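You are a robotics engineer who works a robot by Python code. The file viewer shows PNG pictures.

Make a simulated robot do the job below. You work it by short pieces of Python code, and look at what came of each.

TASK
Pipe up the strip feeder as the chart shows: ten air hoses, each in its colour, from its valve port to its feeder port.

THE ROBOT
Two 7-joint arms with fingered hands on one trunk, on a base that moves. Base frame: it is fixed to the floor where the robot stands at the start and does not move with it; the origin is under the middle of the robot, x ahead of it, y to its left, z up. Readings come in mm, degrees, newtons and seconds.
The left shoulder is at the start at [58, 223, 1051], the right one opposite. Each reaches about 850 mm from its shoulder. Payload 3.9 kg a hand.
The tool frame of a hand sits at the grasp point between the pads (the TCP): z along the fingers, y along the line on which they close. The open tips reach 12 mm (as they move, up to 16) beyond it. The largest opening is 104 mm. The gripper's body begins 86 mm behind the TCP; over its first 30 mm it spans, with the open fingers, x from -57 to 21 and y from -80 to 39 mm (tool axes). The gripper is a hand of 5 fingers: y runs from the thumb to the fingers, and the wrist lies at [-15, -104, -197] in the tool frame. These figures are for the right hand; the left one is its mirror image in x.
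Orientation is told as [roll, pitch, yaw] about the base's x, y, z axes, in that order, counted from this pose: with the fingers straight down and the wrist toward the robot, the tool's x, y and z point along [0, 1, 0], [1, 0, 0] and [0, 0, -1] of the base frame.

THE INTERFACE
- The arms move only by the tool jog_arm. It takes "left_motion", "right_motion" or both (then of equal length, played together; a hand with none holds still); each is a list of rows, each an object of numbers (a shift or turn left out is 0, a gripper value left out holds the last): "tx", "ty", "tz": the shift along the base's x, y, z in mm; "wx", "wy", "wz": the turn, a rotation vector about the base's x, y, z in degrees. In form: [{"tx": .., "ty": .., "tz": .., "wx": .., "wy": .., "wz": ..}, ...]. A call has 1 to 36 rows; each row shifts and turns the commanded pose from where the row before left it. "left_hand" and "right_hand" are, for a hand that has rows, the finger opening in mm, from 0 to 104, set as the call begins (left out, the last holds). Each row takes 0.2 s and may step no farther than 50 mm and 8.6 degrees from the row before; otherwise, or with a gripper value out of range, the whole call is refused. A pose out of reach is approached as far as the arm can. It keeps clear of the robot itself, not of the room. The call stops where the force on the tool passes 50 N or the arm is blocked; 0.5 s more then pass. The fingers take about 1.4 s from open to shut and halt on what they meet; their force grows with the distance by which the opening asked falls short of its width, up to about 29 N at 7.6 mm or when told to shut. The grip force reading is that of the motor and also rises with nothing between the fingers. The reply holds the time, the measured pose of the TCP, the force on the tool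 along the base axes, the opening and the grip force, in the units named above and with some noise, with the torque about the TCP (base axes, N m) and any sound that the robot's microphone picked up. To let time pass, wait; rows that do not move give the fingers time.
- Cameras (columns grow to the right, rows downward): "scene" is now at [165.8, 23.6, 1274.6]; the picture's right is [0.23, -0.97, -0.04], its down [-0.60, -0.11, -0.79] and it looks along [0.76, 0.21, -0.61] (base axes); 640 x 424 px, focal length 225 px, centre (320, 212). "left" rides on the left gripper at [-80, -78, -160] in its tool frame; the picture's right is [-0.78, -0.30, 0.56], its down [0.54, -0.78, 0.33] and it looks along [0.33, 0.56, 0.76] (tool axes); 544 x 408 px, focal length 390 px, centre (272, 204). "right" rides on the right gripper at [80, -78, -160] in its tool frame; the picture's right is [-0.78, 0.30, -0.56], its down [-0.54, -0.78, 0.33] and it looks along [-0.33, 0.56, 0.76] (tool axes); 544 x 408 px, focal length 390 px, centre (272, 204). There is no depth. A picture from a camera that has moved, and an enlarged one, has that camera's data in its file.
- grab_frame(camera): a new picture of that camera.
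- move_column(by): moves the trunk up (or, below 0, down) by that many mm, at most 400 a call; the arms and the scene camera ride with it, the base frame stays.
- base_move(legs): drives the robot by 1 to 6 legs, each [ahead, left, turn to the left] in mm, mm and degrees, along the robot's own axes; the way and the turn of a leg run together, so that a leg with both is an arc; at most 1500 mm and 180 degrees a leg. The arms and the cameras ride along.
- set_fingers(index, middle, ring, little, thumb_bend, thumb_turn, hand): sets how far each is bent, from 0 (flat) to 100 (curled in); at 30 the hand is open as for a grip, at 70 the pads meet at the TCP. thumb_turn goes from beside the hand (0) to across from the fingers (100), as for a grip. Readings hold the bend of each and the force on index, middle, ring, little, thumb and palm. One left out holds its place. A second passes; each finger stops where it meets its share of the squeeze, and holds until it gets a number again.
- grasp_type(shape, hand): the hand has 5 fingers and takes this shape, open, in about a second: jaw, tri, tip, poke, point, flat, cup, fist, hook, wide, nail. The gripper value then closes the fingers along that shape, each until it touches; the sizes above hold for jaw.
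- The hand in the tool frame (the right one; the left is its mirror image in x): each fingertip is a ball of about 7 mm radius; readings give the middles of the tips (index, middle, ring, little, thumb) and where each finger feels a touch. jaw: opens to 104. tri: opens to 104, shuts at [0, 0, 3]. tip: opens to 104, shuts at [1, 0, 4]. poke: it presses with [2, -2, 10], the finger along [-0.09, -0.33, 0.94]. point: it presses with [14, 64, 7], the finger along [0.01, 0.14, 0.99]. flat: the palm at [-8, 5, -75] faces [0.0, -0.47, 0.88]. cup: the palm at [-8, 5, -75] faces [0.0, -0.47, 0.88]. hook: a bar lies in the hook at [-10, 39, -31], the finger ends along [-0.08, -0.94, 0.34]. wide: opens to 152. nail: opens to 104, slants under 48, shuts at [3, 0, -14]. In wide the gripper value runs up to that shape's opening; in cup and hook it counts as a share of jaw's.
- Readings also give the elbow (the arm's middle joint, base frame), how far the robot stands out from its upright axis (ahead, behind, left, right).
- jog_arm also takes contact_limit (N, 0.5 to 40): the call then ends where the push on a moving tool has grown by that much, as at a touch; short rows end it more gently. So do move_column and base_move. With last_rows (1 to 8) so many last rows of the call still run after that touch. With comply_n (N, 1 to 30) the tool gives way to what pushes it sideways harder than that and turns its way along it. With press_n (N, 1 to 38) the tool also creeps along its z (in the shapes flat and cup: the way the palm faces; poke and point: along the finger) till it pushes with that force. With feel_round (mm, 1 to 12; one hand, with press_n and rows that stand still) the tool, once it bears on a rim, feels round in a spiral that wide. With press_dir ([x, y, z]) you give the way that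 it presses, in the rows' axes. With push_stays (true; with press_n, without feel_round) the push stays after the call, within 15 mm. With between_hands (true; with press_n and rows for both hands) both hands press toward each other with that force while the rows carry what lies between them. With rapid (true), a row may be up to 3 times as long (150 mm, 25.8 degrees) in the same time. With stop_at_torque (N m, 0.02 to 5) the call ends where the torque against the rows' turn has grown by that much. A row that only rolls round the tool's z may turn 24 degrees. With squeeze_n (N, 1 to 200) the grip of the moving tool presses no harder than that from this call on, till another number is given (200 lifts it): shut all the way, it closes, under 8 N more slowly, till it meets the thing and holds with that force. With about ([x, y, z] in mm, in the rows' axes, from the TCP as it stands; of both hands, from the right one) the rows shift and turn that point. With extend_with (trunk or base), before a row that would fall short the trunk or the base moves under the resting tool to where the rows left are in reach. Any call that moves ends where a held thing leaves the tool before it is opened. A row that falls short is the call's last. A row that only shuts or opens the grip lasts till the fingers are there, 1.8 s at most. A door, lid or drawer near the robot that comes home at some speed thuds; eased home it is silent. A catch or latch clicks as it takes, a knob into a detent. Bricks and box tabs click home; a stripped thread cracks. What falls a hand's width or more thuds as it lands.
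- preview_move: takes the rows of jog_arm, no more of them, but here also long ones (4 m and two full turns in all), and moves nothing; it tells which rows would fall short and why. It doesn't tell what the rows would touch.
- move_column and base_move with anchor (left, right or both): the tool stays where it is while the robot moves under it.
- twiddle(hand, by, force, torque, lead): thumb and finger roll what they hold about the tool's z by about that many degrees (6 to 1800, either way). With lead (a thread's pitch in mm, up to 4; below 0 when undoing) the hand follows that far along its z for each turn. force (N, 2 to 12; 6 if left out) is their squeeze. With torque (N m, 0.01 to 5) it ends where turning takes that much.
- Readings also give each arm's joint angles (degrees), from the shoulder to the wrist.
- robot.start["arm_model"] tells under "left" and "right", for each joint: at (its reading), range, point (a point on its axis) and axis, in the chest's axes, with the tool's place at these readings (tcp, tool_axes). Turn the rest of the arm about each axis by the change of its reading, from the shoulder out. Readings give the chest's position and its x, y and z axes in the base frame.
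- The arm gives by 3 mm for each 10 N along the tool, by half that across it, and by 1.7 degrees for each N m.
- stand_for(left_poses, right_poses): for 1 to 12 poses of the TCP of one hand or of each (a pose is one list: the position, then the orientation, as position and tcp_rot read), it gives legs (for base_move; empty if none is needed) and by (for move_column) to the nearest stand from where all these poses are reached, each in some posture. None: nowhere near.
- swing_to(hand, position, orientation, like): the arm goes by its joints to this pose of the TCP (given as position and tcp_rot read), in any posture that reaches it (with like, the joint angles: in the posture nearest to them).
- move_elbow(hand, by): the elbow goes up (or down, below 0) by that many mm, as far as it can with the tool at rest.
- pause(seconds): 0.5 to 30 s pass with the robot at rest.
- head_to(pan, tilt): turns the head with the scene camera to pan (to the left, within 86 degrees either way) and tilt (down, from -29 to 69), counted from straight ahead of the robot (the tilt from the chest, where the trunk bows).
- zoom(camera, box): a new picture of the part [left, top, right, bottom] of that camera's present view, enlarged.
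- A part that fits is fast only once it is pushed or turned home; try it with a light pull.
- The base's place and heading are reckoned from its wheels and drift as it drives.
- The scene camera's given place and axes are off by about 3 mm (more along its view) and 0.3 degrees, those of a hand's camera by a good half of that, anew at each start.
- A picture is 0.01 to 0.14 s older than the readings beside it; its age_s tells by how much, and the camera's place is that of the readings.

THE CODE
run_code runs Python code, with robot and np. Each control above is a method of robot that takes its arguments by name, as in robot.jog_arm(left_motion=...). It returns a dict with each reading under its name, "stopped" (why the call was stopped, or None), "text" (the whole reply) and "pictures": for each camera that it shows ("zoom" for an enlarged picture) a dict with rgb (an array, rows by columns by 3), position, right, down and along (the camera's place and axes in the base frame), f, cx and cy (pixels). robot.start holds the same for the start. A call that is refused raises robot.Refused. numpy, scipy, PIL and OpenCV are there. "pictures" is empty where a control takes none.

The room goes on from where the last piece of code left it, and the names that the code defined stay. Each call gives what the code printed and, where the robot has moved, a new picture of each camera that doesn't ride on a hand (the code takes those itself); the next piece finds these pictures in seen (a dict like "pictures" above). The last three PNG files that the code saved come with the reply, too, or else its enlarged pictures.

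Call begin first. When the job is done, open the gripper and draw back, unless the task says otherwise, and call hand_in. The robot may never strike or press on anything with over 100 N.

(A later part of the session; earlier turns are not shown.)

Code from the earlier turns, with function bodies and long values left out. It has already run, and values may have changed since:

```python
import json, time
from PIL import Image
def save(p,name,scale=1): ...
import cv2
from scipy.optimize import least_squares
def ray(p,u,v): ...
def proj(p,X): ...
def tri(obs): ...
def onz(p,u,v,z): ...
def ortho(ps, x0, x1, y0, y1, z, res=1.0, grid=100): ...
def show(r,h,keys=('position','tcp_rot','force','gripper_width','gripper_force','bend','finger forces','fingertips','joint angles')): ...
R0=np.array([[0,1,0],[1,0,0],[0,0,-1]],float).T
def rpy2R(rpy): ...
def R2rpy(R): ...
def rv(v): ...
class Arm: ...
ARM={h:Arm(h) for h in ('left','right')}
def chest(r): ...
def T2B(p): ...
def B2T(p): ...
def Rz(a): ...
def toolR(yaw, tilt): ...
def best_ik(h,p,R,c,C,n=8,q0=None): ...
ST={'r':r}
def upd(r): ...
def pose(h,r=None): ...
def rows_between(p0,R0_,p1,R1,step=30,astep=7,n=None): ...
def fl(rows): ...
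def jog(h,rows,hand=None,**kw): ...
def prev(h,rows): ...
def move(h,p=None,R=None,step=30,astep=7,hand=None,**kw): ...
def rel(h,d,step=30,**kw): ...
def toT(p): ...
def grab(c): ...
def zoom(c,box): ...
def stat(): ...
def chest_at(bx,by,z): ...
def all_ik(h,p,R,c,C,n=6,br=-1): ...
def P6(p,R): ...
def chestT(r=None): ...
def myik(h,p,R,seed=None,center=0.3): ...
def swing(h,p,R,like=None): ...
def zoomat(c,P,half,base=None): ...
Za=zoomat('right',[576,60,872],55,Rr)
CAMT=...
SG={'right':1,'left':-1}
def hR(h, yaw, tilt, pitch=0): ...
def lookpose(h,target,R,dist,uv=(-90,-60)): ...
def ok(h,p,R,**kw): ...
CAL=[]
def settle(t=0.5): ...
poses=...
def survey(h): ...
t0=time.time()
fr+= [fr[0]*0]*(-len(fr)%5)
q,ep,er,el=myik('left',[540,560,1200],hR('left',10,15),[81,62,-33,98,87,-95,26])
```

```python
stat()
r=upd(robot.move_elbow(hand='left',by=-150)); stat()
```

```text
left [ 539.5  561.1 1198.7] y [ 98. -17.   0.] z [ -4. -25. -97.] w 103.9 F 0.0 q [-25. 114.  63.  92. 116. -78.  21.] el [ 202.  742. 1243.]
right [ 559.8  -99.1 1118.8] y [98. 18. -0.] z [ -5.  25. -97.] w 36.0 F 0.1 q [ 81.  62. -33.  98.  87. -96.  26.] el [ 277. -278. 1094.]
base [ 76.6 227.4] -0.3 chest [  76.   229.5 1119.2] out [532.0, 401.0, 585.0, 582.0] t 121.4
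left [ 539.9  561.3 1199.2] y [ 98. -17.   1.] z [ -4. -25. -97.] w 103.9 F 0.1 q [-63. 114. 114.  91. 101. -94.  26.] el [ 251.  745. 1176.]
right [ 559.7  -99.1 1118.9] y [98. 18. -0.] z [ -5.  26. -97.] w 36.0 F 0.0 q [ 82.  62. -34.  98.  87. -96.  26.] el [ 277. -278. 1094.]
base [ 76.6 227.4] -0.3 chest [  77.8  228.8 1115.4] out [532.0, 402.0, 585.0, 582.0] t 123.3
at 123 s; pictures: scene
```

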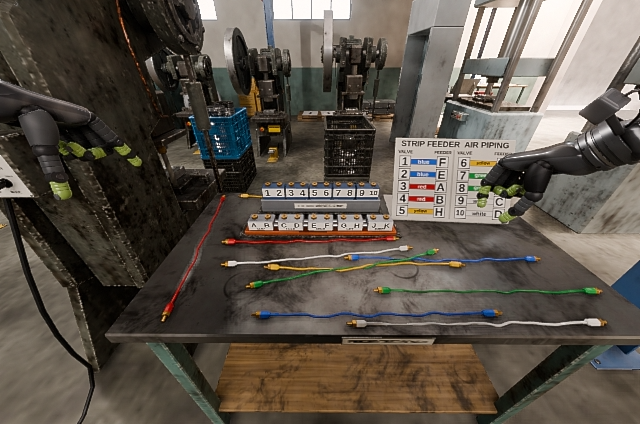

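```python
def fkT(h,q):
    c,C=chestT(); p,R,P,A=ARM[h].fk(q); return c+C@p,C@R,c+C@P[3],c+C@P[5]
path=[[-25,112,65,96,112,-80,22],[10,98,30,100,110,-85,22],[45,80,0,102,100,-90,24],[81,62,-33,98,87,-95,26]]
for q in path:
    p,R,el,wr=fkT('left',q); print(p,R[:,2]*100,el,wr)
for q in path:
    p,R,el,wr=fkT('left',q)
    if p[2]<1000 or el[1]>800: print('unsafe');break
    try: swing('left',p,R,q); print(ST['r']['left_joint angles'])
    except robot.Refused as e: print(e); break
stat()
```

```text
[ 526.7  561.  1189.9] [ -3.1 -18.2 -98.3] [ 197.1  746.2 1229.3] [ 433.2  631.1 1380.6]
[ 473.4  645.9 1145.2] [ -5.4 -27.7 -95.9] [ 132.2  772.7 1169.9] [ 380.2  717.8 1335.4]
[ 493.2  633.1 1101.5] [ -3.6 -38.1 -92.4] [ 171.3  772.3 1082.2] [ 397.   728.2 1279.6]
[ 565.4  550.8 1115. ] [ -4.6 -25.7 -96.5] [ 281.8  733.3 1089. ] [ 474.7  635.  1301.3]
[-23.5, 112.3, 62.2, 96.5, 112.7, -78.5, 22.0]
[10.7, 97.9, 29.2, 100.5, 109.9, -84.9, 22.2]
[46.2, 81.1, -2.1, 102.3, 101.0, -89.0, 24.1]
[85.7, 64.8, -40.3, 98.5, 90.0, -91.6, 26.6]
left [ 561.2  550.9 1124. ] y [ 98. -18.   1.] z [ -4. -26. -97.] w 103.9 F 0.0 q [ 86.  65. -40.  98.  90. -92.  27.] el [ 266.  740. 1108.]
right [ 559.7  -99.  1118.4] y [98. 18. -0.] z [ -5.  25. -97.] w 36.0 F 0.1 q [ 80.  62. -33.  98.  87. -95.  26.] el [ 277. -276. 1094.]
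base [ 76.6 227.4] -0.3 chest [  74.7  229.  1121.8] out [547.0, 400.0, 589.0, 582.0] t 131.2
at 131 s; pictures: scene
```

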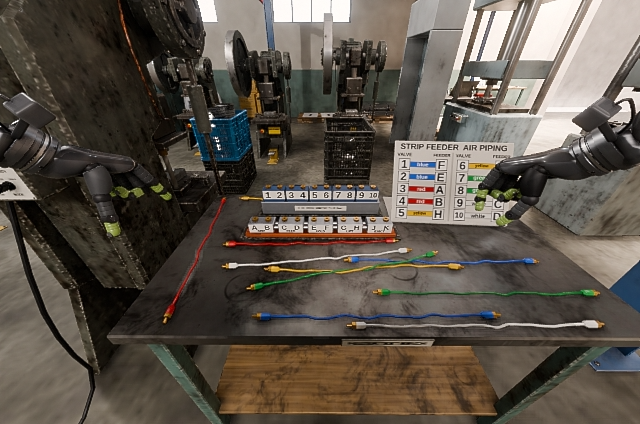

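```python
move('left',[560,550,1120],hR('left',10,15),hand=34)
poses=[(0,10,0,200,380),(30,-10,0,220,380),(60,-30,0,280,400),(85,-45,0,280,420),(0,20,10,300,330)]
survey('left'); move('left',[560,550,1120],hR('left',10,15)); stat()
save(CAL[3][1],'a.png',2); save([p for h,p in CAL if h=='scene'][0],'b.png',2)
```

```text
left [ 559.3  550.8 1118.7] y [ 99. -17.  -0.] z [ -5. -26. -97.] w 32.1 F 0.1 q [ 80.  62. -31. 100.  86. -97.  28.] el [ 283.  733. 1091.]
right [ 560.2  -98.5 1119.1] y [98. 18. -0.] z [ -5.  26. -97.] w 36.0 F 0.0 q [ 81.  62. -33.  98.  87. -96.  26.] el [ 278. -278. 1094.]
base [ 76.6 227.4] -0.3 chest [  76.7  227.8 1119.8] out [532.0, 400.0, 583.0, 582.0] t 150.5
at 151 s; pictures: scene, a.png, b.png
```

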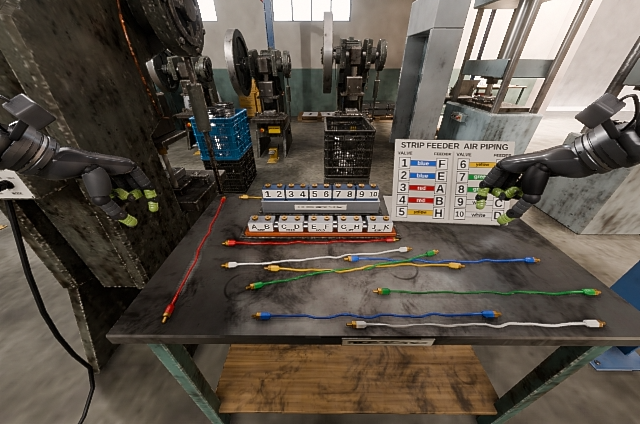

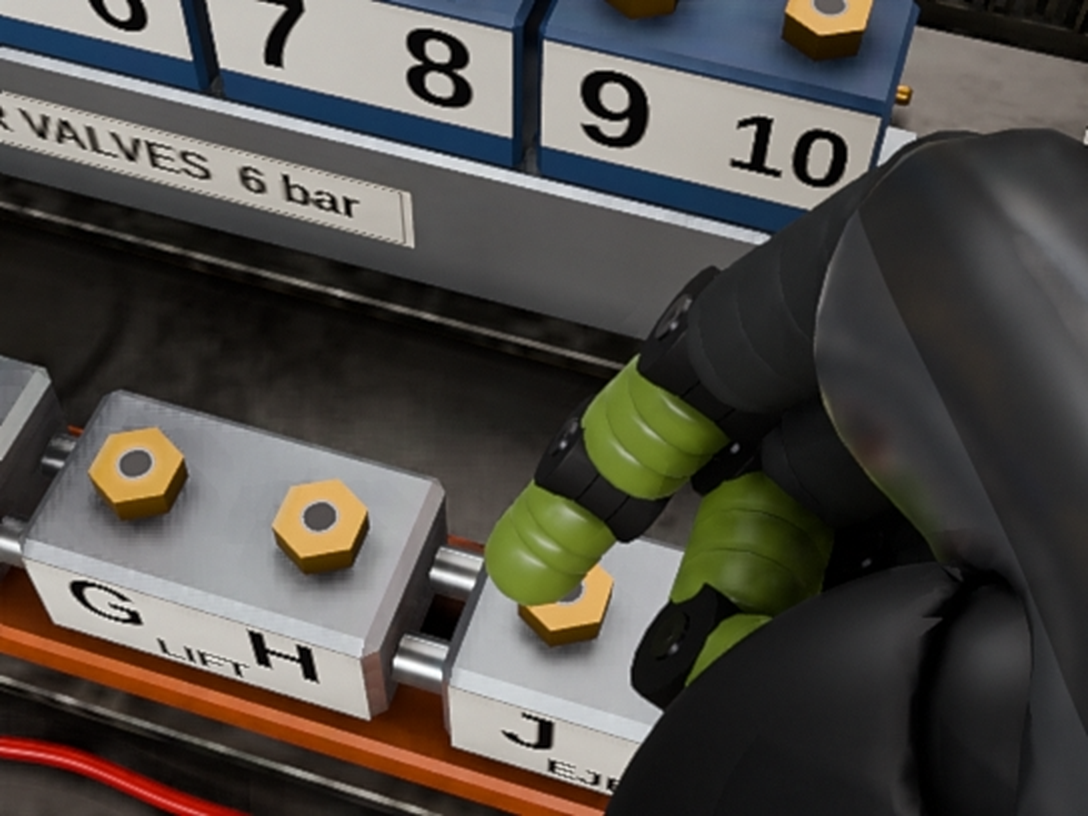

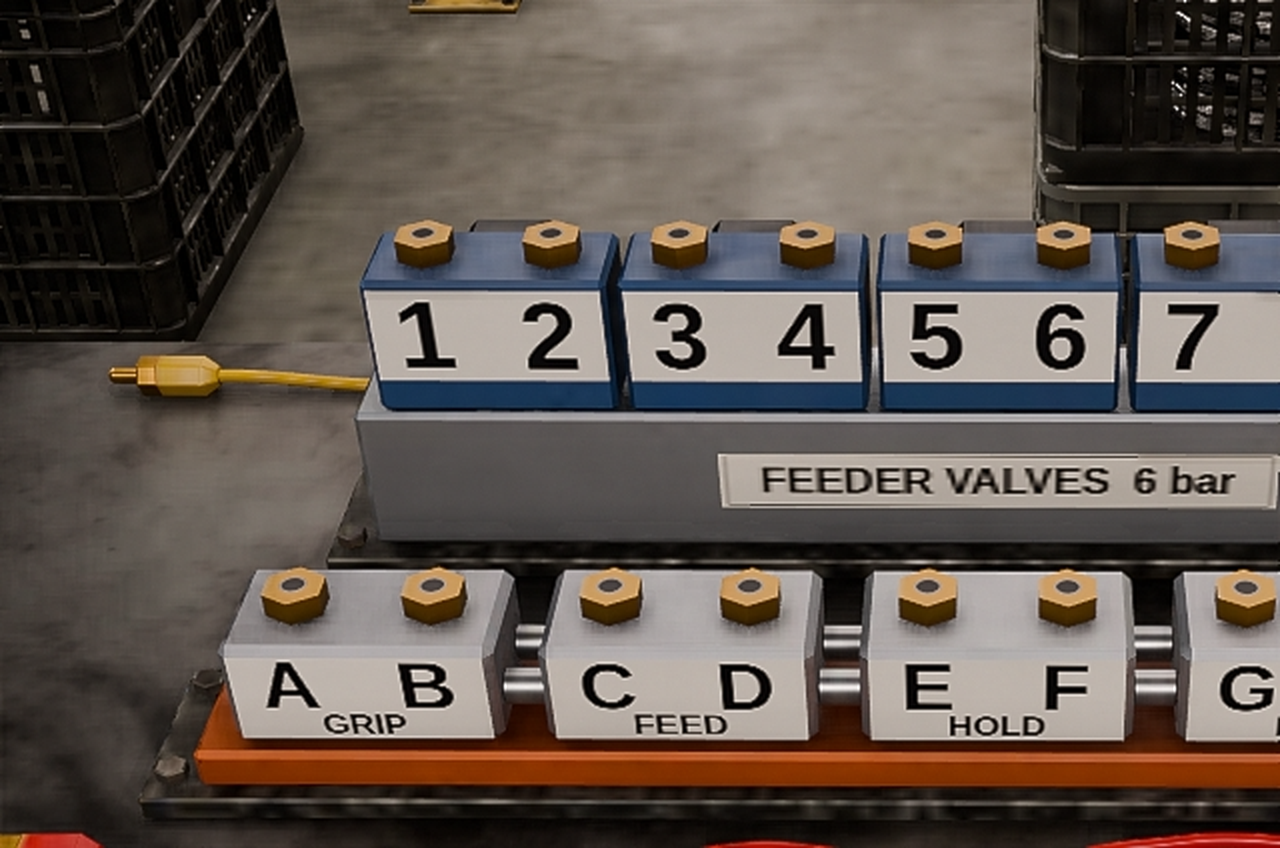

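```python
NAMES=[str(i) for i in range(1,11)]+list('ABCDEFGHJK')
PORT={}
for i in range(10): PORT[str(i+1)]=np.array([975,426-44*i,968.])
for i,n in enumerate('ABCDEFGHJK'): PORT[n]=np.array([835,449-99*(i//2)-44*(i%2),912.])
def patch(p,P,half,res):
    g=np.arange(-half,half+1e-6,res); Y,X=np.meshgrid(P[1]-g,P[0]-g)
    W=np.stack([X,Y,np.full_like(X,P[2])],-1); uv=proj(p,W).astype(np.float32)
    return cv2.remap(np.ascontiguousarray(p['rgb']).astype(np.uint8),uv[...,0]-0.5,uv[...,1]-0.5,cv2.INTER_LINEAR,borderValue=0),g
def findport(p,P,search=12,res=0.25,thr=0.8):
    uv=proj(p,P); H,W=p['rgb'].shape[:2]
    if (P-p['position'])@p['along']<50 or not(0<uv[0]<W and 0<uv[1]<H): return None
    im,g=patch(p,P,search+8,res); f=im.astype(np.float32); ch=np.clip((f[...,0]-f[...,2])/(f[...,0]+20),-0.05,0.45)
    k=int(8/res); yy,xx=np.mgrid[-k:k+1,-k:k+1]*res; rr=np.hypot(xx,yy)
    tp=np.clip((rr-3.6)/1.0,0,1).astype(np.float32); mask=(rr<7.6).astype(np.float32)
    m=cv2.matchTemplate(ch,tp,cv2.TM_CCOEFF_NORMED,mask=mask); m[~np.isfinite(m)]=0; m[m>1.01]=0
    inner=((rr>5)&(rr<7.3)).astype(np.float32); inner/=inner.sum()
    br=cv2.filter2D(ch,-1,inner)[k:-k,k:-k]; gr=cv2.filter2D((f[...,0]>f[...,1]*1.05).astype(np.float32),-1,inner)[k:-k,k:-k]
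    m[(br<0.25)|(gr<0.93)]=0
    i,j=np.unravel_index(m.argmax(),m.shape)
    if m[i,j]<thr or i in(0,m.shape[0]-1) or j in (0,m.shape[1]-1): return None
    def sub(a,b,c): 
        d=a-2*b+c; return 0 if d>=0 else np.clip(0.5*(a-c)/d,-.5,.5)
    di=sub(m[i-1,j],m[i,j],m[i+1,j]); dj=sub(m[i,j-1],m[i,j],m[i,j+1])
    Q=np.array([P[0]-(g[i+k]+di*res),P[1]-(g[j+k]+dj*res),P[2]])
    return proj(p,Q),float(m[i,j]),Q
OBS=[]
for k,(h,p) in enumerate(CAL):
    if h!='scene' and p['f']<400: continue
    for n in NAMES:
        o=findport(p,PORT[n],search=18)
        if o: OBS.append((k,n,o[0],o[1]))
print(len(OBS),{h:sum(CAL[o[0]][0]==h for o in OBS) for h in ('left','right','scene')},{n:sum(o[1]==n for o in OBS) for n in NAMES})
def corr(p,e):
    q=dict(p); M=np.array([p['right'],p['down'],p['along']]).T; q['position']=p['position']+M@e[:3]; M2=M@rv(e[3:6])
    q['right'],q['down'],q['along']=M2.T; return q
cams=['left','right','scene']
def res(x):
    P=x[18:].reshape(20,3); out=[]; cache={}
    for k,n,uv,s in OBS:
        h,p=CAL[k]
        if k not in cache: cache[k]=corr(p,x[6*cams.index(h):6*cams.index(h)+6])
        q=cache[k]; X=P[NAMES.index(n)]; out+=list((proj(q,X)-uv)*((X-q['position'])@q['along'])/q['f'])
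    pri=np.array([2,2,3,.2,.2,.2]*2+[3,3,5,.3,.3,.3])
    return np.r_[out,x[:18]/pri*1.0]
x0=np.r_[np.zeros(18),np.array([PORT[n] for n in NAMES]).ravel()]
sol=least_squares(res,x0,loss='soft_l1',f_scale=1.0)
np.set_printoptions(precision=2)
print(sol.x[:18].reshape(3,6)); print(sol.x[18:].reshape(20,3))
rr=res(sol.x)[:-18].reshape(-1,2)
for h in cams: m=np.array([CAL[o[0]][0]==h for o in OBS]); print(h,np.sqrt((rr[m]**2).mean()),np.abs(rr[m]).max())
np.set_printoptions(precision=1)
```

```text
437 {'left': 126, 'right': 131, 'scene': 180} {'1': 14, '2': 19, '3': 20, '4': 32, '5': 37, '6': 38, '7': 30, '8': 18, '9': 17, '10': 12, 'A': 8, 'B': 13, 'C': 22, 'D': 28, 'E': 33, 'F': 34, 'G': 26, 'H': 19, 'J': 9, 'K': 8}
[[-0.2   0.13  3.22 -0.03 -0.12  0.11]
 [ 1.88  1.14 -1.3   0.12  0.12  0.04]
 [ 4.52 -2.5   3.48 -0.28 -0.18 -0.04]]
[[970.47 416.64 971.43]
 [970.86 372.87 971.05]
 [970.42 328.97 971.09]
 [970.15 285.25 970.91]
 [969.86 241.36 970.92]
 [969.56 197.48 970.94]
 [969.26 153.57 970.89]
 [969.17 109.56 970.77]
 [969.2   65.53 970.65]
 [968.62  21.79 970.49]
 [836.57 441.76 917.42]
 [836.3  397.83 917.25]
 [835.95 342.01 917.21]
 [835.79 298.1  917.07]
 [835.38 242.34 917.13]
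 [834.86 198.48 917.27]
 [834.76 142.57 916.8 ]
 [834.39  98.68 916.67]
 [834.23  42.73 916.69]
 [833.7   -1.05 916.77]]
left 0.5131772715292526 1.2059139590283074
right 0.6183457429632258 1.7603155314258407
scene 0.1658008662070726 0.4464370019831107
at 151 s; pictures: none, as the robot has not moved
```

```python
CE={h:sol.x[6*i:6*i+6].copy() for i,h in enumerate(cams)}
Pm=sol.x[18:].reshape(20,3)
loc={}
for i in range(10): loc[str(i+1)]=np.array([134.4,198-44.*i])
for i,n in enumerate('ABCDEFGHJK'): loc[n]=np.array([0,222-100.*(i//2)-44*(i%2)])
def fitr(x): return (np.array([(rv([0,0,x[2]])[:2,:2]@loc[n])*x[3]+x[:2] for n in NAMES])-Pm[:,:2]).ravel()
s2=least_squares(fitr,[835,220,0,1]); print(s2.x*[1,1,1,1000],np.abs(s2.fun).max())
PORT={n:Pm[i].copy() for i,n in enumerate(NAMES)}; PORT0={n:v.copy() for n,v in PORT.items()}
def grab(c): 
    q=corr(toT(robot.grab_frame(camera=c)['pictures'][c]),CE[c]); q['cam']=c; return q
def zoom(c,box): 
    q=corr(toT(robot.zoom(camera=c,box=[float(b) for b in box])['pictures']['zoom']),CE[c]); q['cam']=c; return q
Za2=corr(Za,CE['right'])
tip=onz(Za2,123,151,857); rear=onz(Za2,416.5,234,857); print(tip,rear)
def graspR(h,a,theta,opt):
    # a: horizontal direction of the plug tip. opt 'A': tip toward index side
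    a=np.array([a[0],a[1],0.]); a/=np.linalg.norm(a); th=np.radians(theta); dn=np.array([0,0,-1.])
    z=a*np.sin(th)+dn*np.cos(th); s=SG[h]*(1 if opt=='A' else -1); x=s*(a*np.cos(th)-dn*np.sin(th))
    return np.array([x,np.cross(z,x),z]).T
a=(tip-rear)/np.linalg.norm(tip-rear); R=graspR('right',a,40,'A'); print(R*100)
G=tip-29*a; pG=G-R@np.array([0,0,3.5]); print(pG)
move('right',pG+[0,0,80],R,hand=32); move('right',pG+[0,0,15],R); settle(); move('right',pG+[0,0,12],R)
r=rel('right',[0,0,-14],step=2,contact_limit=3); show(r,'right'); print(r.get('right_touch'))
Zr=zoomat('right',G,70); Zs=zoomat('scene',G,53); save(Zr,'a.png',1.5); save(Zs,'b.png',1.5); print(pose('right')[0])
```

```text
[835.4 220.2  -0.4 998.1] 0.6060125461483494
[584.4  85.9 857. ] [584.6  40.3 857. ]
[[ -0.4 100.   -0.3]
 [ 76.6   0.5  64.3]
 [ 64.3  -0.  -76.6]]
[584.6  54.6 859.7]
STOPPED: stopped in row 7 (right hand): the force on the tool changed by as much as was asked; the commanded pose now lies on the row's line, as far along as the tool got
stopped stopped in row 7 (right hand): the force on the tool changed by as much as was asked; the commanded pose now lies on the row's line, as far along as the tool got t 157.4
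  right position [562.6, 166.2, 861.1]
  right tcp_rot [39.9, 0.2, 11.2]
  right force [0.7, 0.7, 1.3]
  right gripper_width 32.6
  right gripper_force 0.0
  right bend [57.0, 93.0, 95.0, 96.0, 58.0, 100.0]
  right finger forces [0.1, 0.0, 0.0, 0.1, 0.9, 0.1]
  right fingertips [[0.2, 23.0, 4.6], [-9.4, -3.9, -46.8], [-25.3, -7.3, -55.3], [-35.4, -7.6, -61.9], [-0.1, -24.4, 3.2]]
  right joint angles [38.9, 55.3, -39.0, 110.3, 65.5, -47.6, 52.0]
[None, None, None, None, [-5.3, -26.0, 11.2]]
[584.   55.8 861.1]
at 157 s; pictures: scene, a.png, b.png
```

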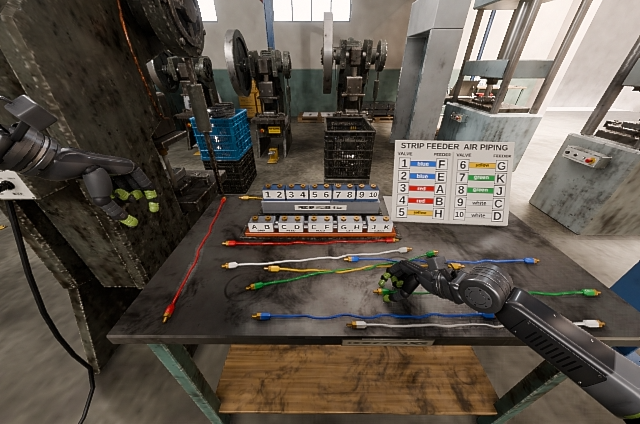

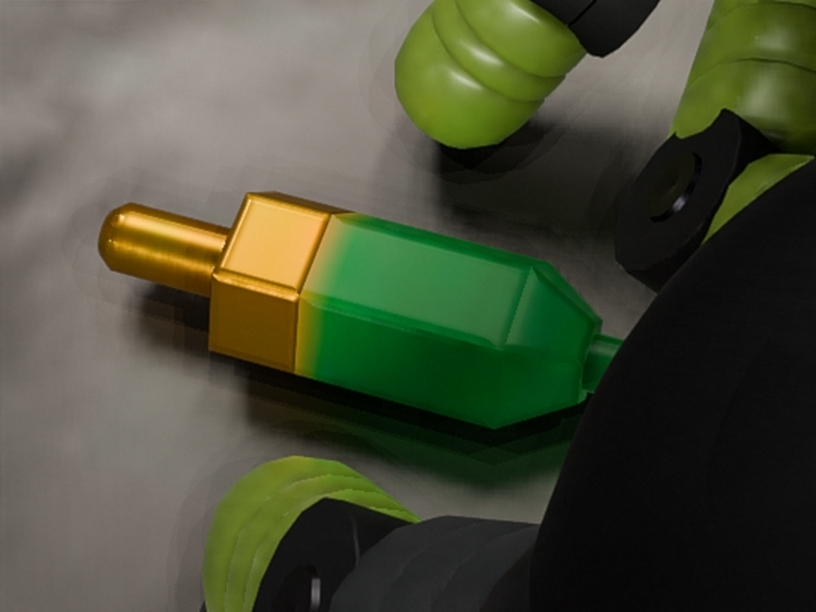

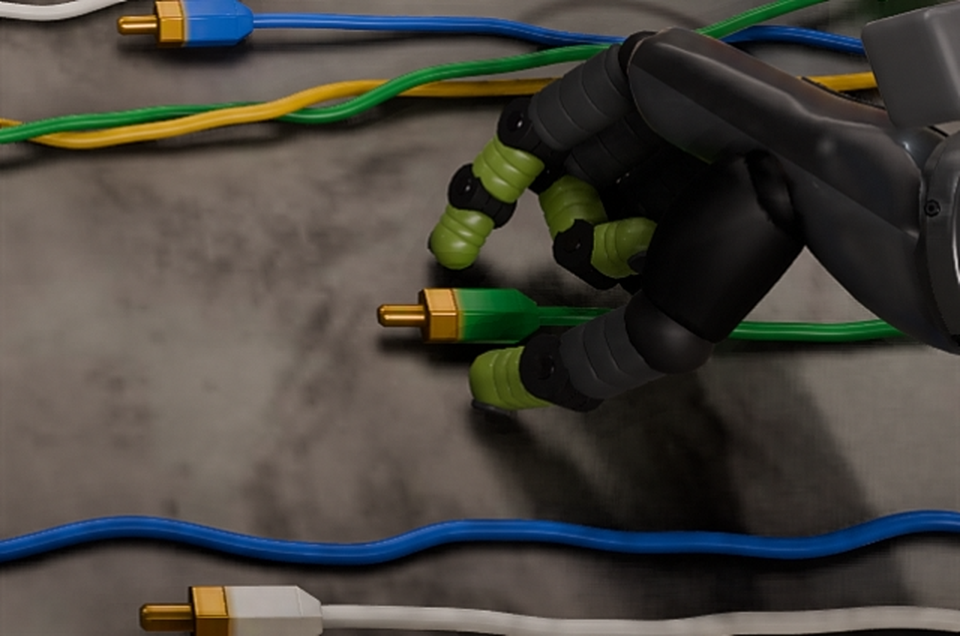

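```python
r=jog('right',[{}],hand=0,squeeze_n=15); show(r,'right'); print(r.get('right_touch'))
Zr0=zoomat('right',G,70)
r=rel('right',[0,0,40],step=8); show(r,'right'); print(r.get('right_touch'))
Zr=zoomat('right',G+[0,0,40],70); Zs=zoomat('scene',G+[0,-30,30],53); Image.fromarray(np.hstack([Zr0['rgb'],Zr['rgb']])).save('a.png'); save(Zs,'b.png',1.5); print(pose('right')[0])
```

```text
stopped None t 158.3
  right position [562.6, 166.4, 861.3]
  right tcp_rot [40.1, 0.3, 11.2]
  right force [0.0, -0.5, 1.6]
  right gripper_width 12.1
  right gripper_force 0.2
  right bend [64.0, 93.0, 95.0, 96.0, 64.0, 100.0]
  right finger forces [1.0, 0.0, 0.0, 0.1, 1.5, 0.0]
  right fingertips [[-0.1, 13.1, 5.3], [-9.4, -3.9, -46.8], [-25.3, -7.3, -55.3], [-35.4, -7.6, -61.9], [0.7, -15.0, 3.6]]
  right joint angles [38.9, 55.3, -39.0, 110.4, 65.5, -47.5, 52.0]
[[-1.5, 8.6, 8.3], None, None, None, [-3.9, -13.4, 9.3]]
stopped None t 159.9
  right position [563.8, 165.8, 903.4]
  right tcp_rot [40.0, 0.4, 11.1]
  right force [1.1, -0.7, 0.4]
  right gripper_width 0.0
  right gripper_force 15.0
  right bend [70.0, 94.0, 96.0, 97.0, 70.0, 100.0]
  right finger forces [0.0, 0.0, 0.0, 0.1, 0.0, 0.1]
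  right fingertips [[5.0, 2.8, 4.2], [-9.1, -3.2, -48.7], [-25.0, -7.2, -57.2], [-35.3, -7.2, -63.4], [-0.6, -5.4, 3.7]]
  right joint angles [43.2, 56.0, -37.4, 112.3, 67.9, -52.7, 54.0]
None
[585.1  55.2 903.4]
at 160 s; pictures: scene, a.png, b.png
```

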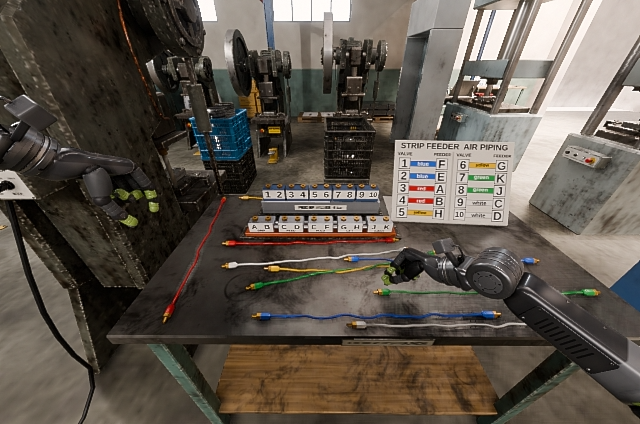

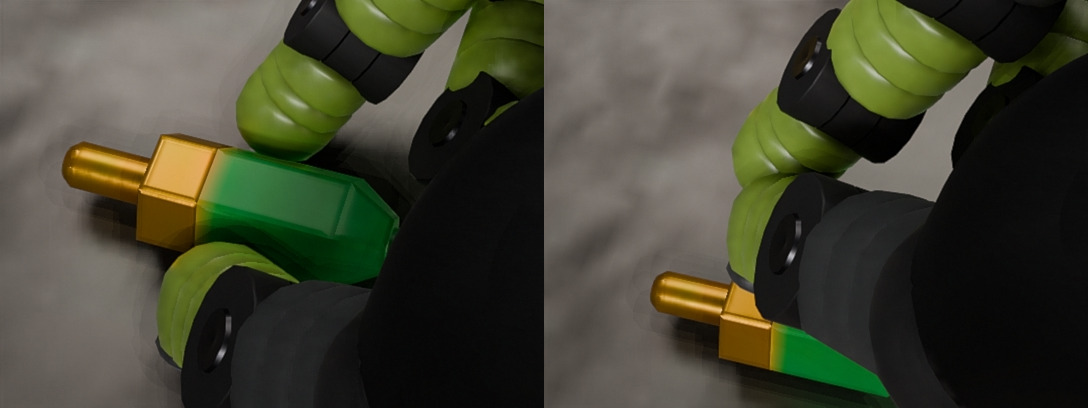

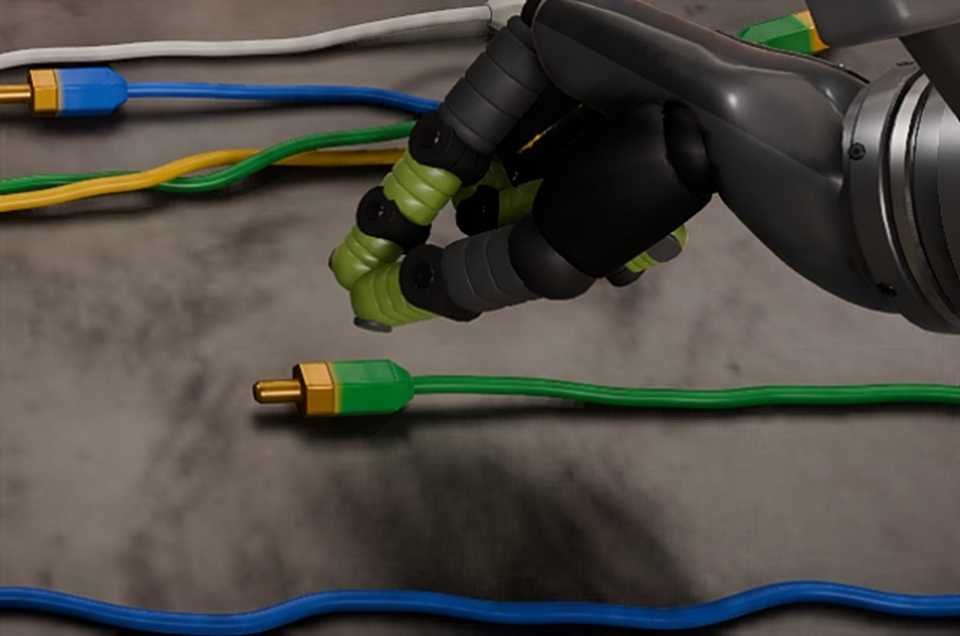

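```python
def fing(r,h):
    p,R=pose(h,r); T=r[h+'_fingertips']; tc=r.get(h+'_touch') or [None]*5
    s=f"w {r[h+'_gripper_width']} F {r[h+'_gripper_force']} ff {r[h+'_finger forces']} tcp {p} f {B2T(r[h+'_force'])}"
    for i,n in ((0,'idx'),(1,'mid'),(4,'thb')):
        if i==1 and tc[i] is None: continue
        s+=f"\n   {n} {T[i]} at {p+R@np.array(T[i])}"
        if tc[i] is not None: s+=f" touch {tc[i]} d {R@(np.array(tc[i])-T[i])}"
    print(s)
r=jog('right',[{}],hand=30)
move('right',pG+[0,0,14],R); settle()
Zr=zoomat('right',G,70); save(Zr,'a.png',1.5)
```

```text
at 162 s; pictures: scene, a.png
```

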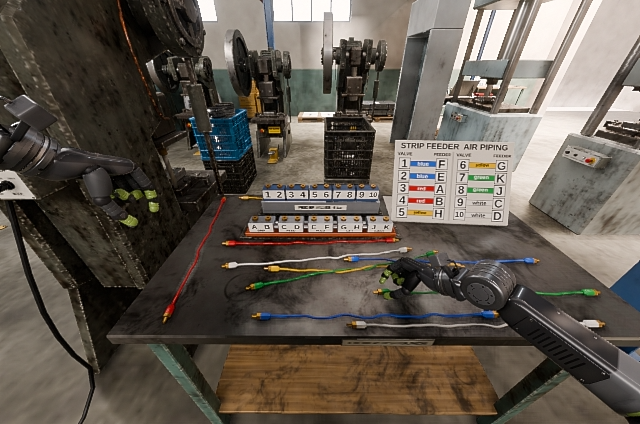

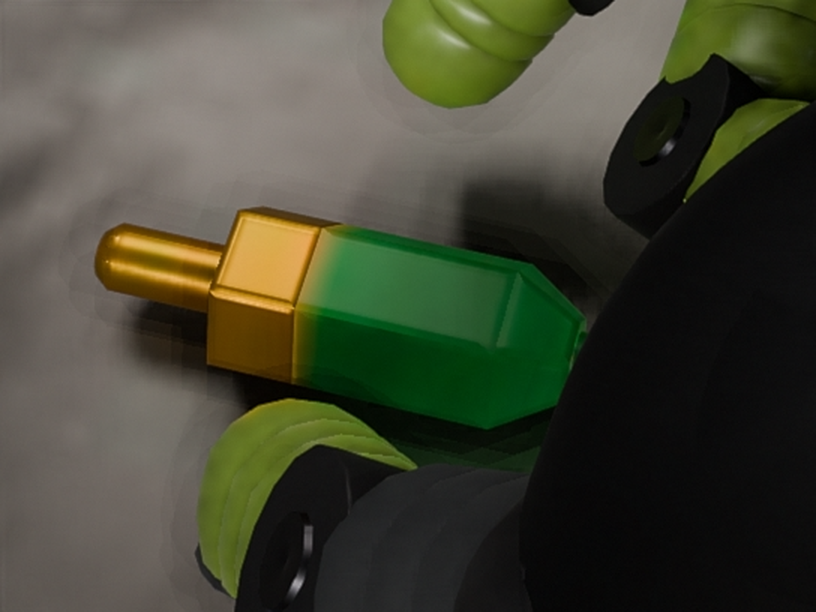

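```python
tip=onz(Zr,95/1.5,255/1.5,856.5); rear=onz(Zr,580/1.5,352/1.5,856.5); print(tip,rear)
r=rel('right',[0,0,-16],step=2,contact_limit=3); fing(r,'right')
r=jog('right',[{}]*3,press_n=4,press_dir=[0,0,-1]); fing(r,'right')
r=jog('right',[{}]*10,hand=0,squeeze_n=8,press_n=4,press_dir=[0,0,-1]); fing(r,'right')
Zr0=zoomat('right',G,70)
r=jog('right',[{}]*6,hand=0,squeeze_n=16); fing(r,'right')
Zr=zoomat('right',G,70); Image.fromarray(np.hstack([Zr0['rgb'],Zr['rgb']])).save('a.png')
```

```text
[581.6  86.5 856.5] [584.8  40.9 856.5]
STOPPED: stopped in row 8 (right hand): the force on the tool changed by as much as was asked; the commanded pose now lies on the row's line, as far along as the tool got
w 23.6 F 8.7 ff [1.4, 0.0, 0.0, 0.1, 1.4, 0.1] tcp [585.8  55.2 861.4] f [-0.8 -0.5  0.1]
   idx [0.8, 11.9, 1.5] at [597.7  57.  860.8] touch [-0.7, 7.7, 4.0] d [-4.2  0.4 -2.9]
   thb [1.2, -13.8, 0.9] at [572.   56.6 861.5] touch [-1.0, -7.8, 4.2] d [ 6.   0.5 -3.9]
w 27.9 F 1.0 ff [1.1, 0.0, 0.0, 0.0, 2.0, 0.0] tcp [585.   54.3 861.5] f [0.  0.2 3.6]
   idx [-0.4, 20.1, 3.9] at [605.1  56.7 858.4] touch [-4.5, 21.7, 10.4] d [ 1.6  1.1 -7.6]
   thb [0.8, -20.4, 3.5] at [564.6  56.9 859.2] touch [-4.3, -21.0, 10.7] d [-0.6  0.7 -8.8]
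w 15.1 F 8.2 ff [5.8, 0.0, 0.0, 0.1, 6.5, 0.0] tcp [584.6  54.3 861. ] f [-0.5 -1.   4.2]
   idx [1.6, 12.4, 4.0] at [597.   58.2 859. ] touch [-0.2, 7.9, 5.7] d [-4.5 -0.3 -2.5]
   thb [2.4, -12.8, 1.7] at [571.8  57.  861.2] touch [0.0, -7.6, 5.0] d [ 5.2  0.3 -4. ]
w 12.0 F 16.6 ff [13.0, 0.0, 0.0, 0.0, 12.4, 0.0] tcp [584.6  54.3 861.6] f [-0.3 -0.3  5.3]
   idx [0.6, 10.5, 2.5] at [595.1  56.5 860.1] touch [-0.4, 6.7, 5.3] d [-3.8  1.  -2.8]
   thb [1.9, -11.9, 2.3] at [572.7  57.  861. ] touch [-1.0, -7.8, 4.2] d [ 4.1 -0.9 -3.3]
at 169 s; pictures: scene, a.png
```

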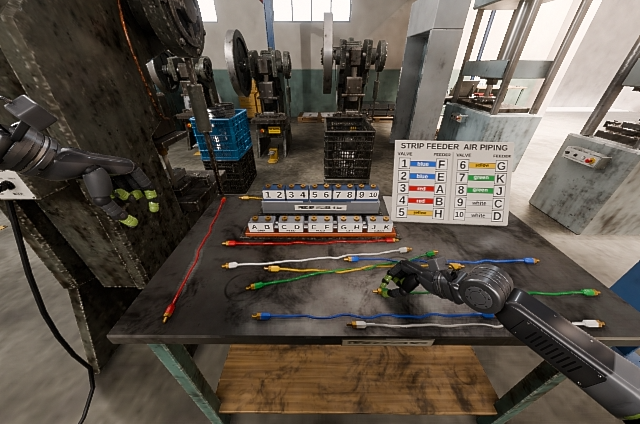

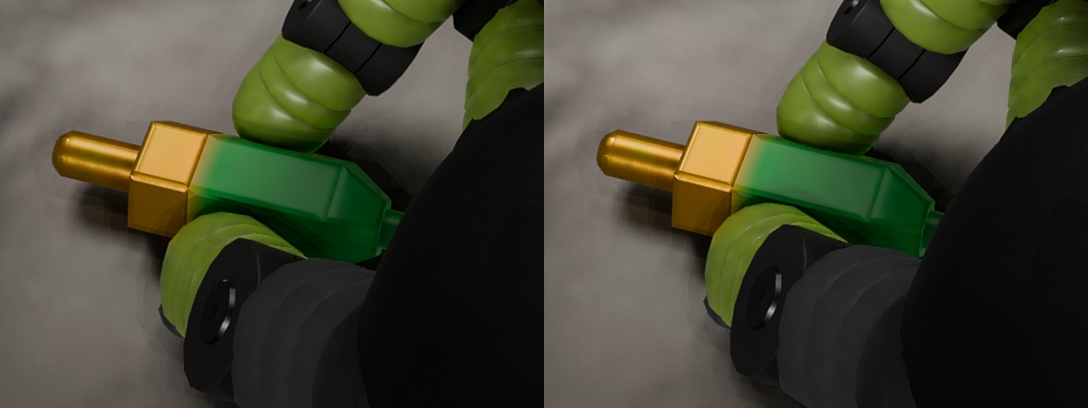

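```python
r=rel('right',[0,0,10],step=2); fing(r,'right')
Zr0=zoomat('right',G+[0,0,10],70)
r=rel('right',[0,0,30],step=6); fing(r,'right')
Zr=zoomat('right',G+[0,0,40],70); Image.fromarray(np.hstack([Zr0['rgb'],Zr['rgb']])).save('a.png'); Zs=zoomat('scene',G+[0,-30,30],53); save(Zs,'b.png',1.5)
```

```text
w 11.6 F 6.6 ff [1.4, 0.1, 0.0, 0.0, 1.3, 0.1] tcp [584.9  55.1 870.7] f [ 0.1 -0.   2.2]
   idx [2.7, 7.1, 2.1] at [591.9  58.6 870.9] touch [-0.7, 4.1, 5.6] d [-3.  -0.4 -4.9]
   thb [2.5, -6.7, 0.8] at [578.1  57.5 871.7] touch [-0.4, -3.1, 5.2] d [ 3.6  0.7 -5.2]
STOPPED: stopped in row 3 (right hand): the held thing left the tool; the commanded pose is now the measured one
w 0.1 F 5.4 ff [0.1, 0.0, 0.1, 0.0, 0.1, 0.0] tcp [583.9  54.4 878.4] f [-0.1 -1.1  0. ]
   idx [1.3, 7.3, 4.1] at [591.2  58.1 876.1]
   thb [0.5, -7.1, 3.3] at [576.8  56.8 876.2]
at 172 s; pictures: scene, a.png, b.png
```

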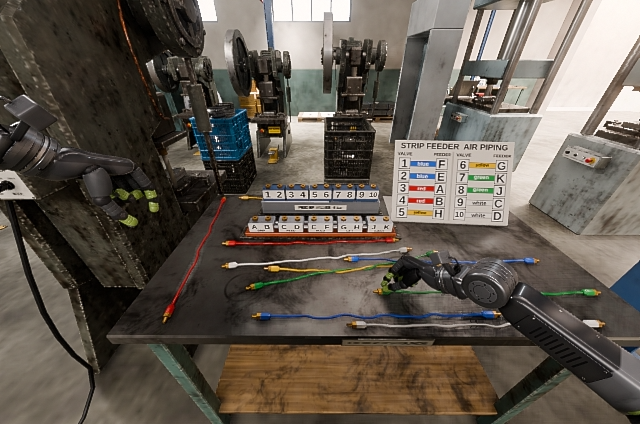

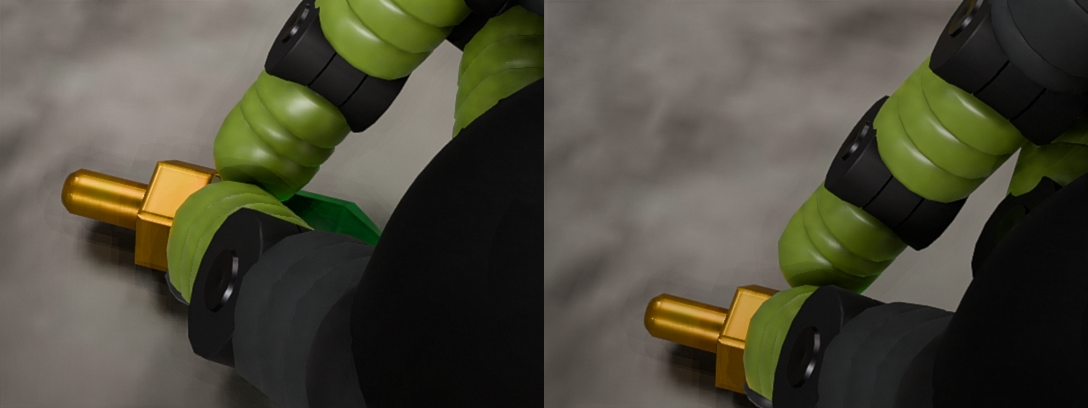

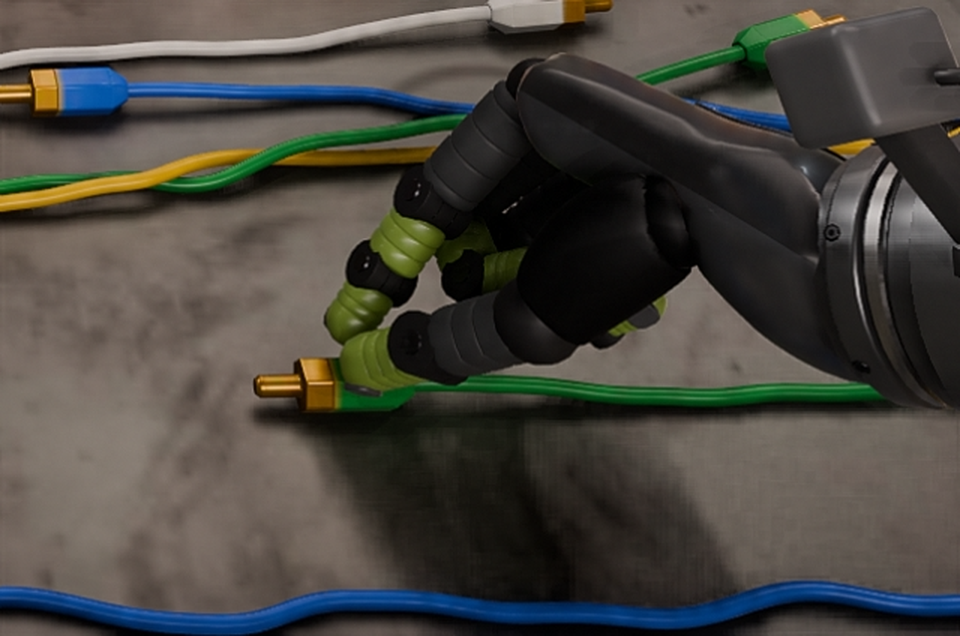

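```python
rel('right',[0,0,50])
r=upd(robot.grasp_type(shape='nail',hand='right'))
R=graspR('right',[0,1,0],0,'A'); move('right',[584,57,930],R)
ims=[]
for w in (40,28,14):
    r=jog('right',[{}]*8,hand=w); fing(r,'right'); p,_=pose('right')
    ims.append(zoomat('right',p+[0,0,10],90)['rgb'])
r=jog('right',[{}]*6,hand=28)
Image.fromarray(np.hstack(ims)).save('a.png')
```

```text
w 40.0 F 0.2 ff [0.0, 0.1, 0.0, 0.0, 0.1, 0.0] tcp [584.8  57.  929.8] f [ 0.2 -0.4  0.4]
   idx [2.3, 27.0, -14.0] at [611.9  59.3 943.7]
   thb [1.2, -28.0, -14.8] at [556.9  58.  944.7]
w 28.0 F 0.0 ff [0.0, 0.1, 0.0, 0.0, 0.0, 0.1] tcp [584.8  57.  929.8] f [-0.4  0.2 -0.2]
   idx [2.6, 20.9, -14.4] at [605.8  59.6 944.1]
   thb [2.0, -22.4, -15.0] at [562.5  58.8 944.9]
w 13.4 F 0.0 ff [0.0, 0.1, 0.0, 0.0, 0.0, 0.0] tcp [584.8  57.  929.8] f [-0.8  0.7  0.8]
   idx [2.9, 13.4, -13.2] at [598.2  59.9 943. ]
   thb [2.6, -14.8, -15.0] at [570.1  59.5 944.9]
at 186 s; pictures: scene, a.png
```

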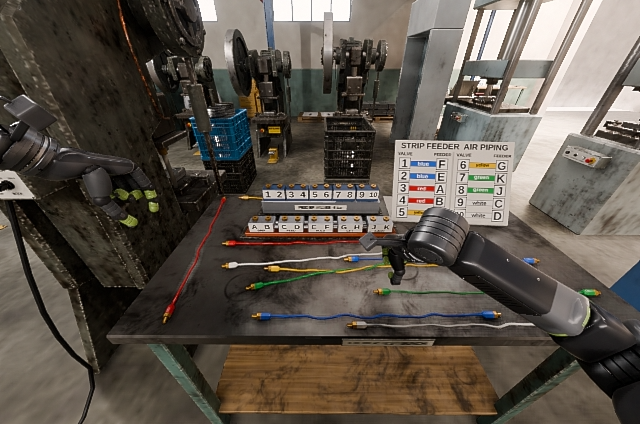

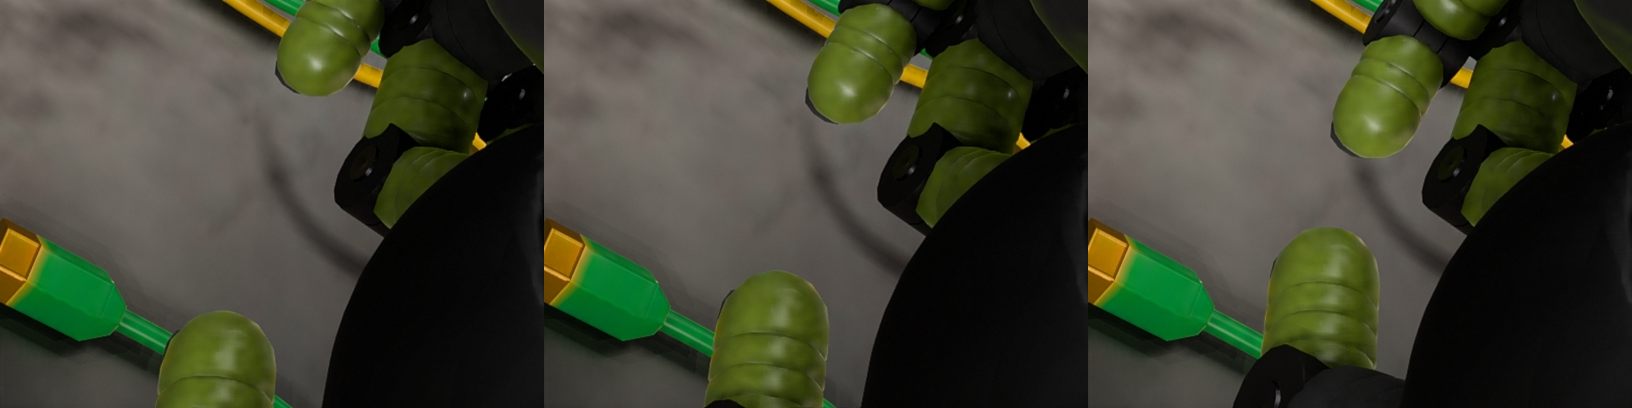

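```python
Zr=zoomat('right',[584,62,857],50)
def cmask(rgb):
    f=rgb.astype(np.float32); mx=f.max(-1); mn=f.min(-1); return (mx-mn)/(mx+10)
save(Zr,'a.png',1.0)
PC={'right':np.array([2.5,-0.7,-14.5]),'left':np.array([-2.5,-0.7,-14.5])}
G=np.array([583.5,58,857.]); pG=G-R@PC['right']
move('right',pG+[0,0,14],R); settle(); move('right',pG+[0,0,12],R)
r=rel('right',[0,0,-16],step=2,contact_limit=3); fing(r,'right')
r=jog('right',[{}]*3,press_n=3); fing(r,'right')
Zr0=zoomat('right',G,70)
r=jog('right',[{}]*10,hand=0,squeeze_n=5,press_n=3); fing(r,'right')
Zr1=zoomat('right',G,70)
r=rel('right',[0,0,24],step=8); fing(r,'right')
Zr=zoomat('right',G+[0,0,24],70); Image.fromarray(np.hstack([Zr0['rgb'],Zr1['rgb'],Zr['rgb']])).save('b.png')
```

```text
STOPPED: stopped in row 8 (right hand): the force on the tool changed by as much as was asked; the commanded pose now lies on the row's line, as far along as the tool got
w 27.7 F 0.1 ff [1.0, 0.1, 0.0, 0.1, 0.1, 0.0] tcp [582.   55.1 842.4] f [0.7 0.1 1.2]
   idx [2.6, 20.6, -14.0] at [602.5  57.7 856.5] touch [5.8, 17.2, -5.9] d [-3.4  3.2 -8.1]
   thb [1.7, -20.7, -14.9] at [561.2  56.7 857.2]
w 28.3 F 0.0 ff [3.5, 0.1, 0.0, 0.1, 0.5, 0.1] tcp [582.   55.3 842.1] f [-0.5 -0.2  4.4]
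   idx [2.6, 20.6, -14.0] at [602.6  57.9 856.2] touch [5.3, 16.8, -7.2] d [-3.8  2.7 -6.8]
   thb [1.7, -20.7, -14.9] at [561.3  56.9 856.9] touch [2.2, -21.7, -6.8] d [-1.   0.5 -8.1]
w 11.5 F 4.2 ff [6.9, 0.0, 0.0, 0.0, 5.0, 0.0] tcp [582.3  55.  842. ] f [ 0.1 -1.4  3.7]
   idx [3.5, 11.7, -14.2] at [593.9  58.5 856.2] touch [3.4, 10.6, -13.0] d [-1.1 -0.1 -1.2]
   thb [2.8, -14.8, -15.3] at [567.4  57.8 857.3] touch [3.1, -9.0, -13.6] d [ 5.8  0.3 -1.7]
w 10.8 F 4.9 ff [4.2, 0.0, 0.0, 0.0, 4.0, 0.1] tcp [582.1  54.  864.9] f [ 0.5 -0.8 -0.4]
   idx [3.5, 11.7, -14.2] at [593.8  57.5 879.1] touch [3.6, 7.5, -14.2] d [-4.2  0.1 -0. ]
   thb [2.8, -14.8, -15.3] at [567.3  56.7 880.2] touch [2.9, -9.0, -12.8] d [ 5.8  0.1 -2.5]
at 194 s; pictures: scene, a.png, b.png
```

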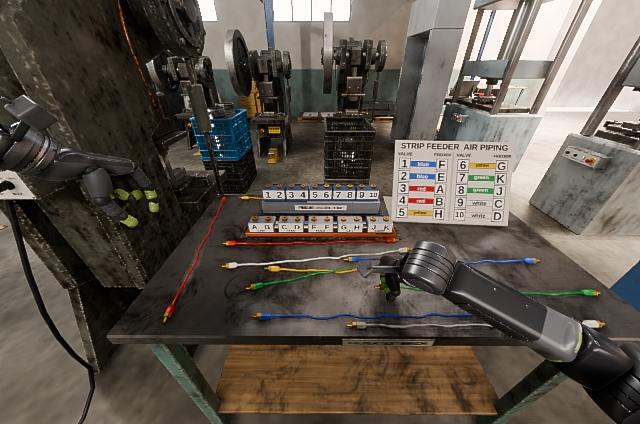

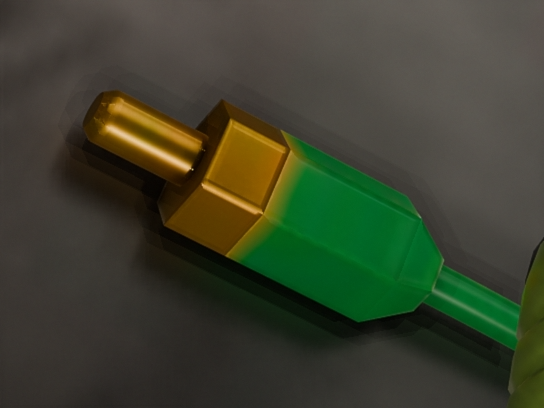

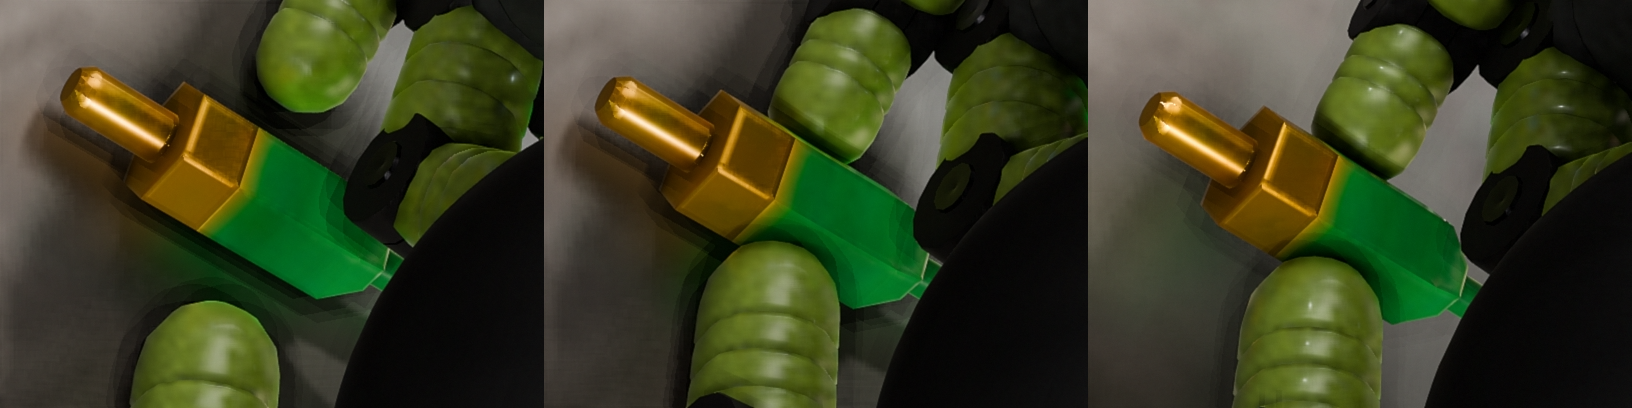

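```python
ims=[]
for s in (10,16,24):
    r=jog('right',[{}]*6,hand=0,squeeze_n=s); fing(r,'right')
    ims.append(zoomat('right',G+[0,0,24],70)['rgb'])
    if r['right_finger forces'][0]<3: break
Image.fromarray(np.hstack(ims)).save('b.png')
```

```text
w 10.1 F 10.1 ff [8.8, 0.0, 0.0, 0.0, 8.7, 0.0] tcp [582.4  54.1 864.8] f [0.6 1.2 0.5]
   idx [4.1, 9.4, -14.8] at [591.8  58.2 879.6] touch [2.8, 6.5, -16.2] d [-2.9 -1.3  1.4]
   thb [2.2, -14.0, -14.5] at [568.4  56.2 879.3] touch [2.8, -9.3, -13.5] d [ 4.7  0.6 -1. ]
w 8.9 F 15.7 ff [13.1, 0.1, 0.0, 0.1, 13.0, 0.0] tcp [582.4  54.1 864.8] f [-0.5 -0.4 -0.2]
   idx [3.4, 10.1, -13.7] at [592.5  57.5 878.5] touch [3.4, 5.9, -14.8] d [-4.2 -0.   1.1]
   thb [2.2, -14.0, -14.5] at [568.4  56.2 879.3] touch [3.0, -8.5, -13.5] d [ 5.5  0.8 -1. ]
w 7.3 F 23.8 ff [20.2, 0.1, 0.1, 0.0, 20.2, 0.0] tcp [582.4  54.1 864.8] f [-0.  -0.2 -1.1]
   idx [4.6, 10.1, -13.6] at [592.5  58.7 878.4] touch [2.9, 6.3, -12.9] d [-3.8 -1.7 -0.7]
   thb [2.1, -12.7, -14.3] at [569.7  56.1 879.1] touch [1.2, -9.1, -13.3] d [ 3.6 -0.9 -1. ]
at 198 s; pictures: scene, b.png
```

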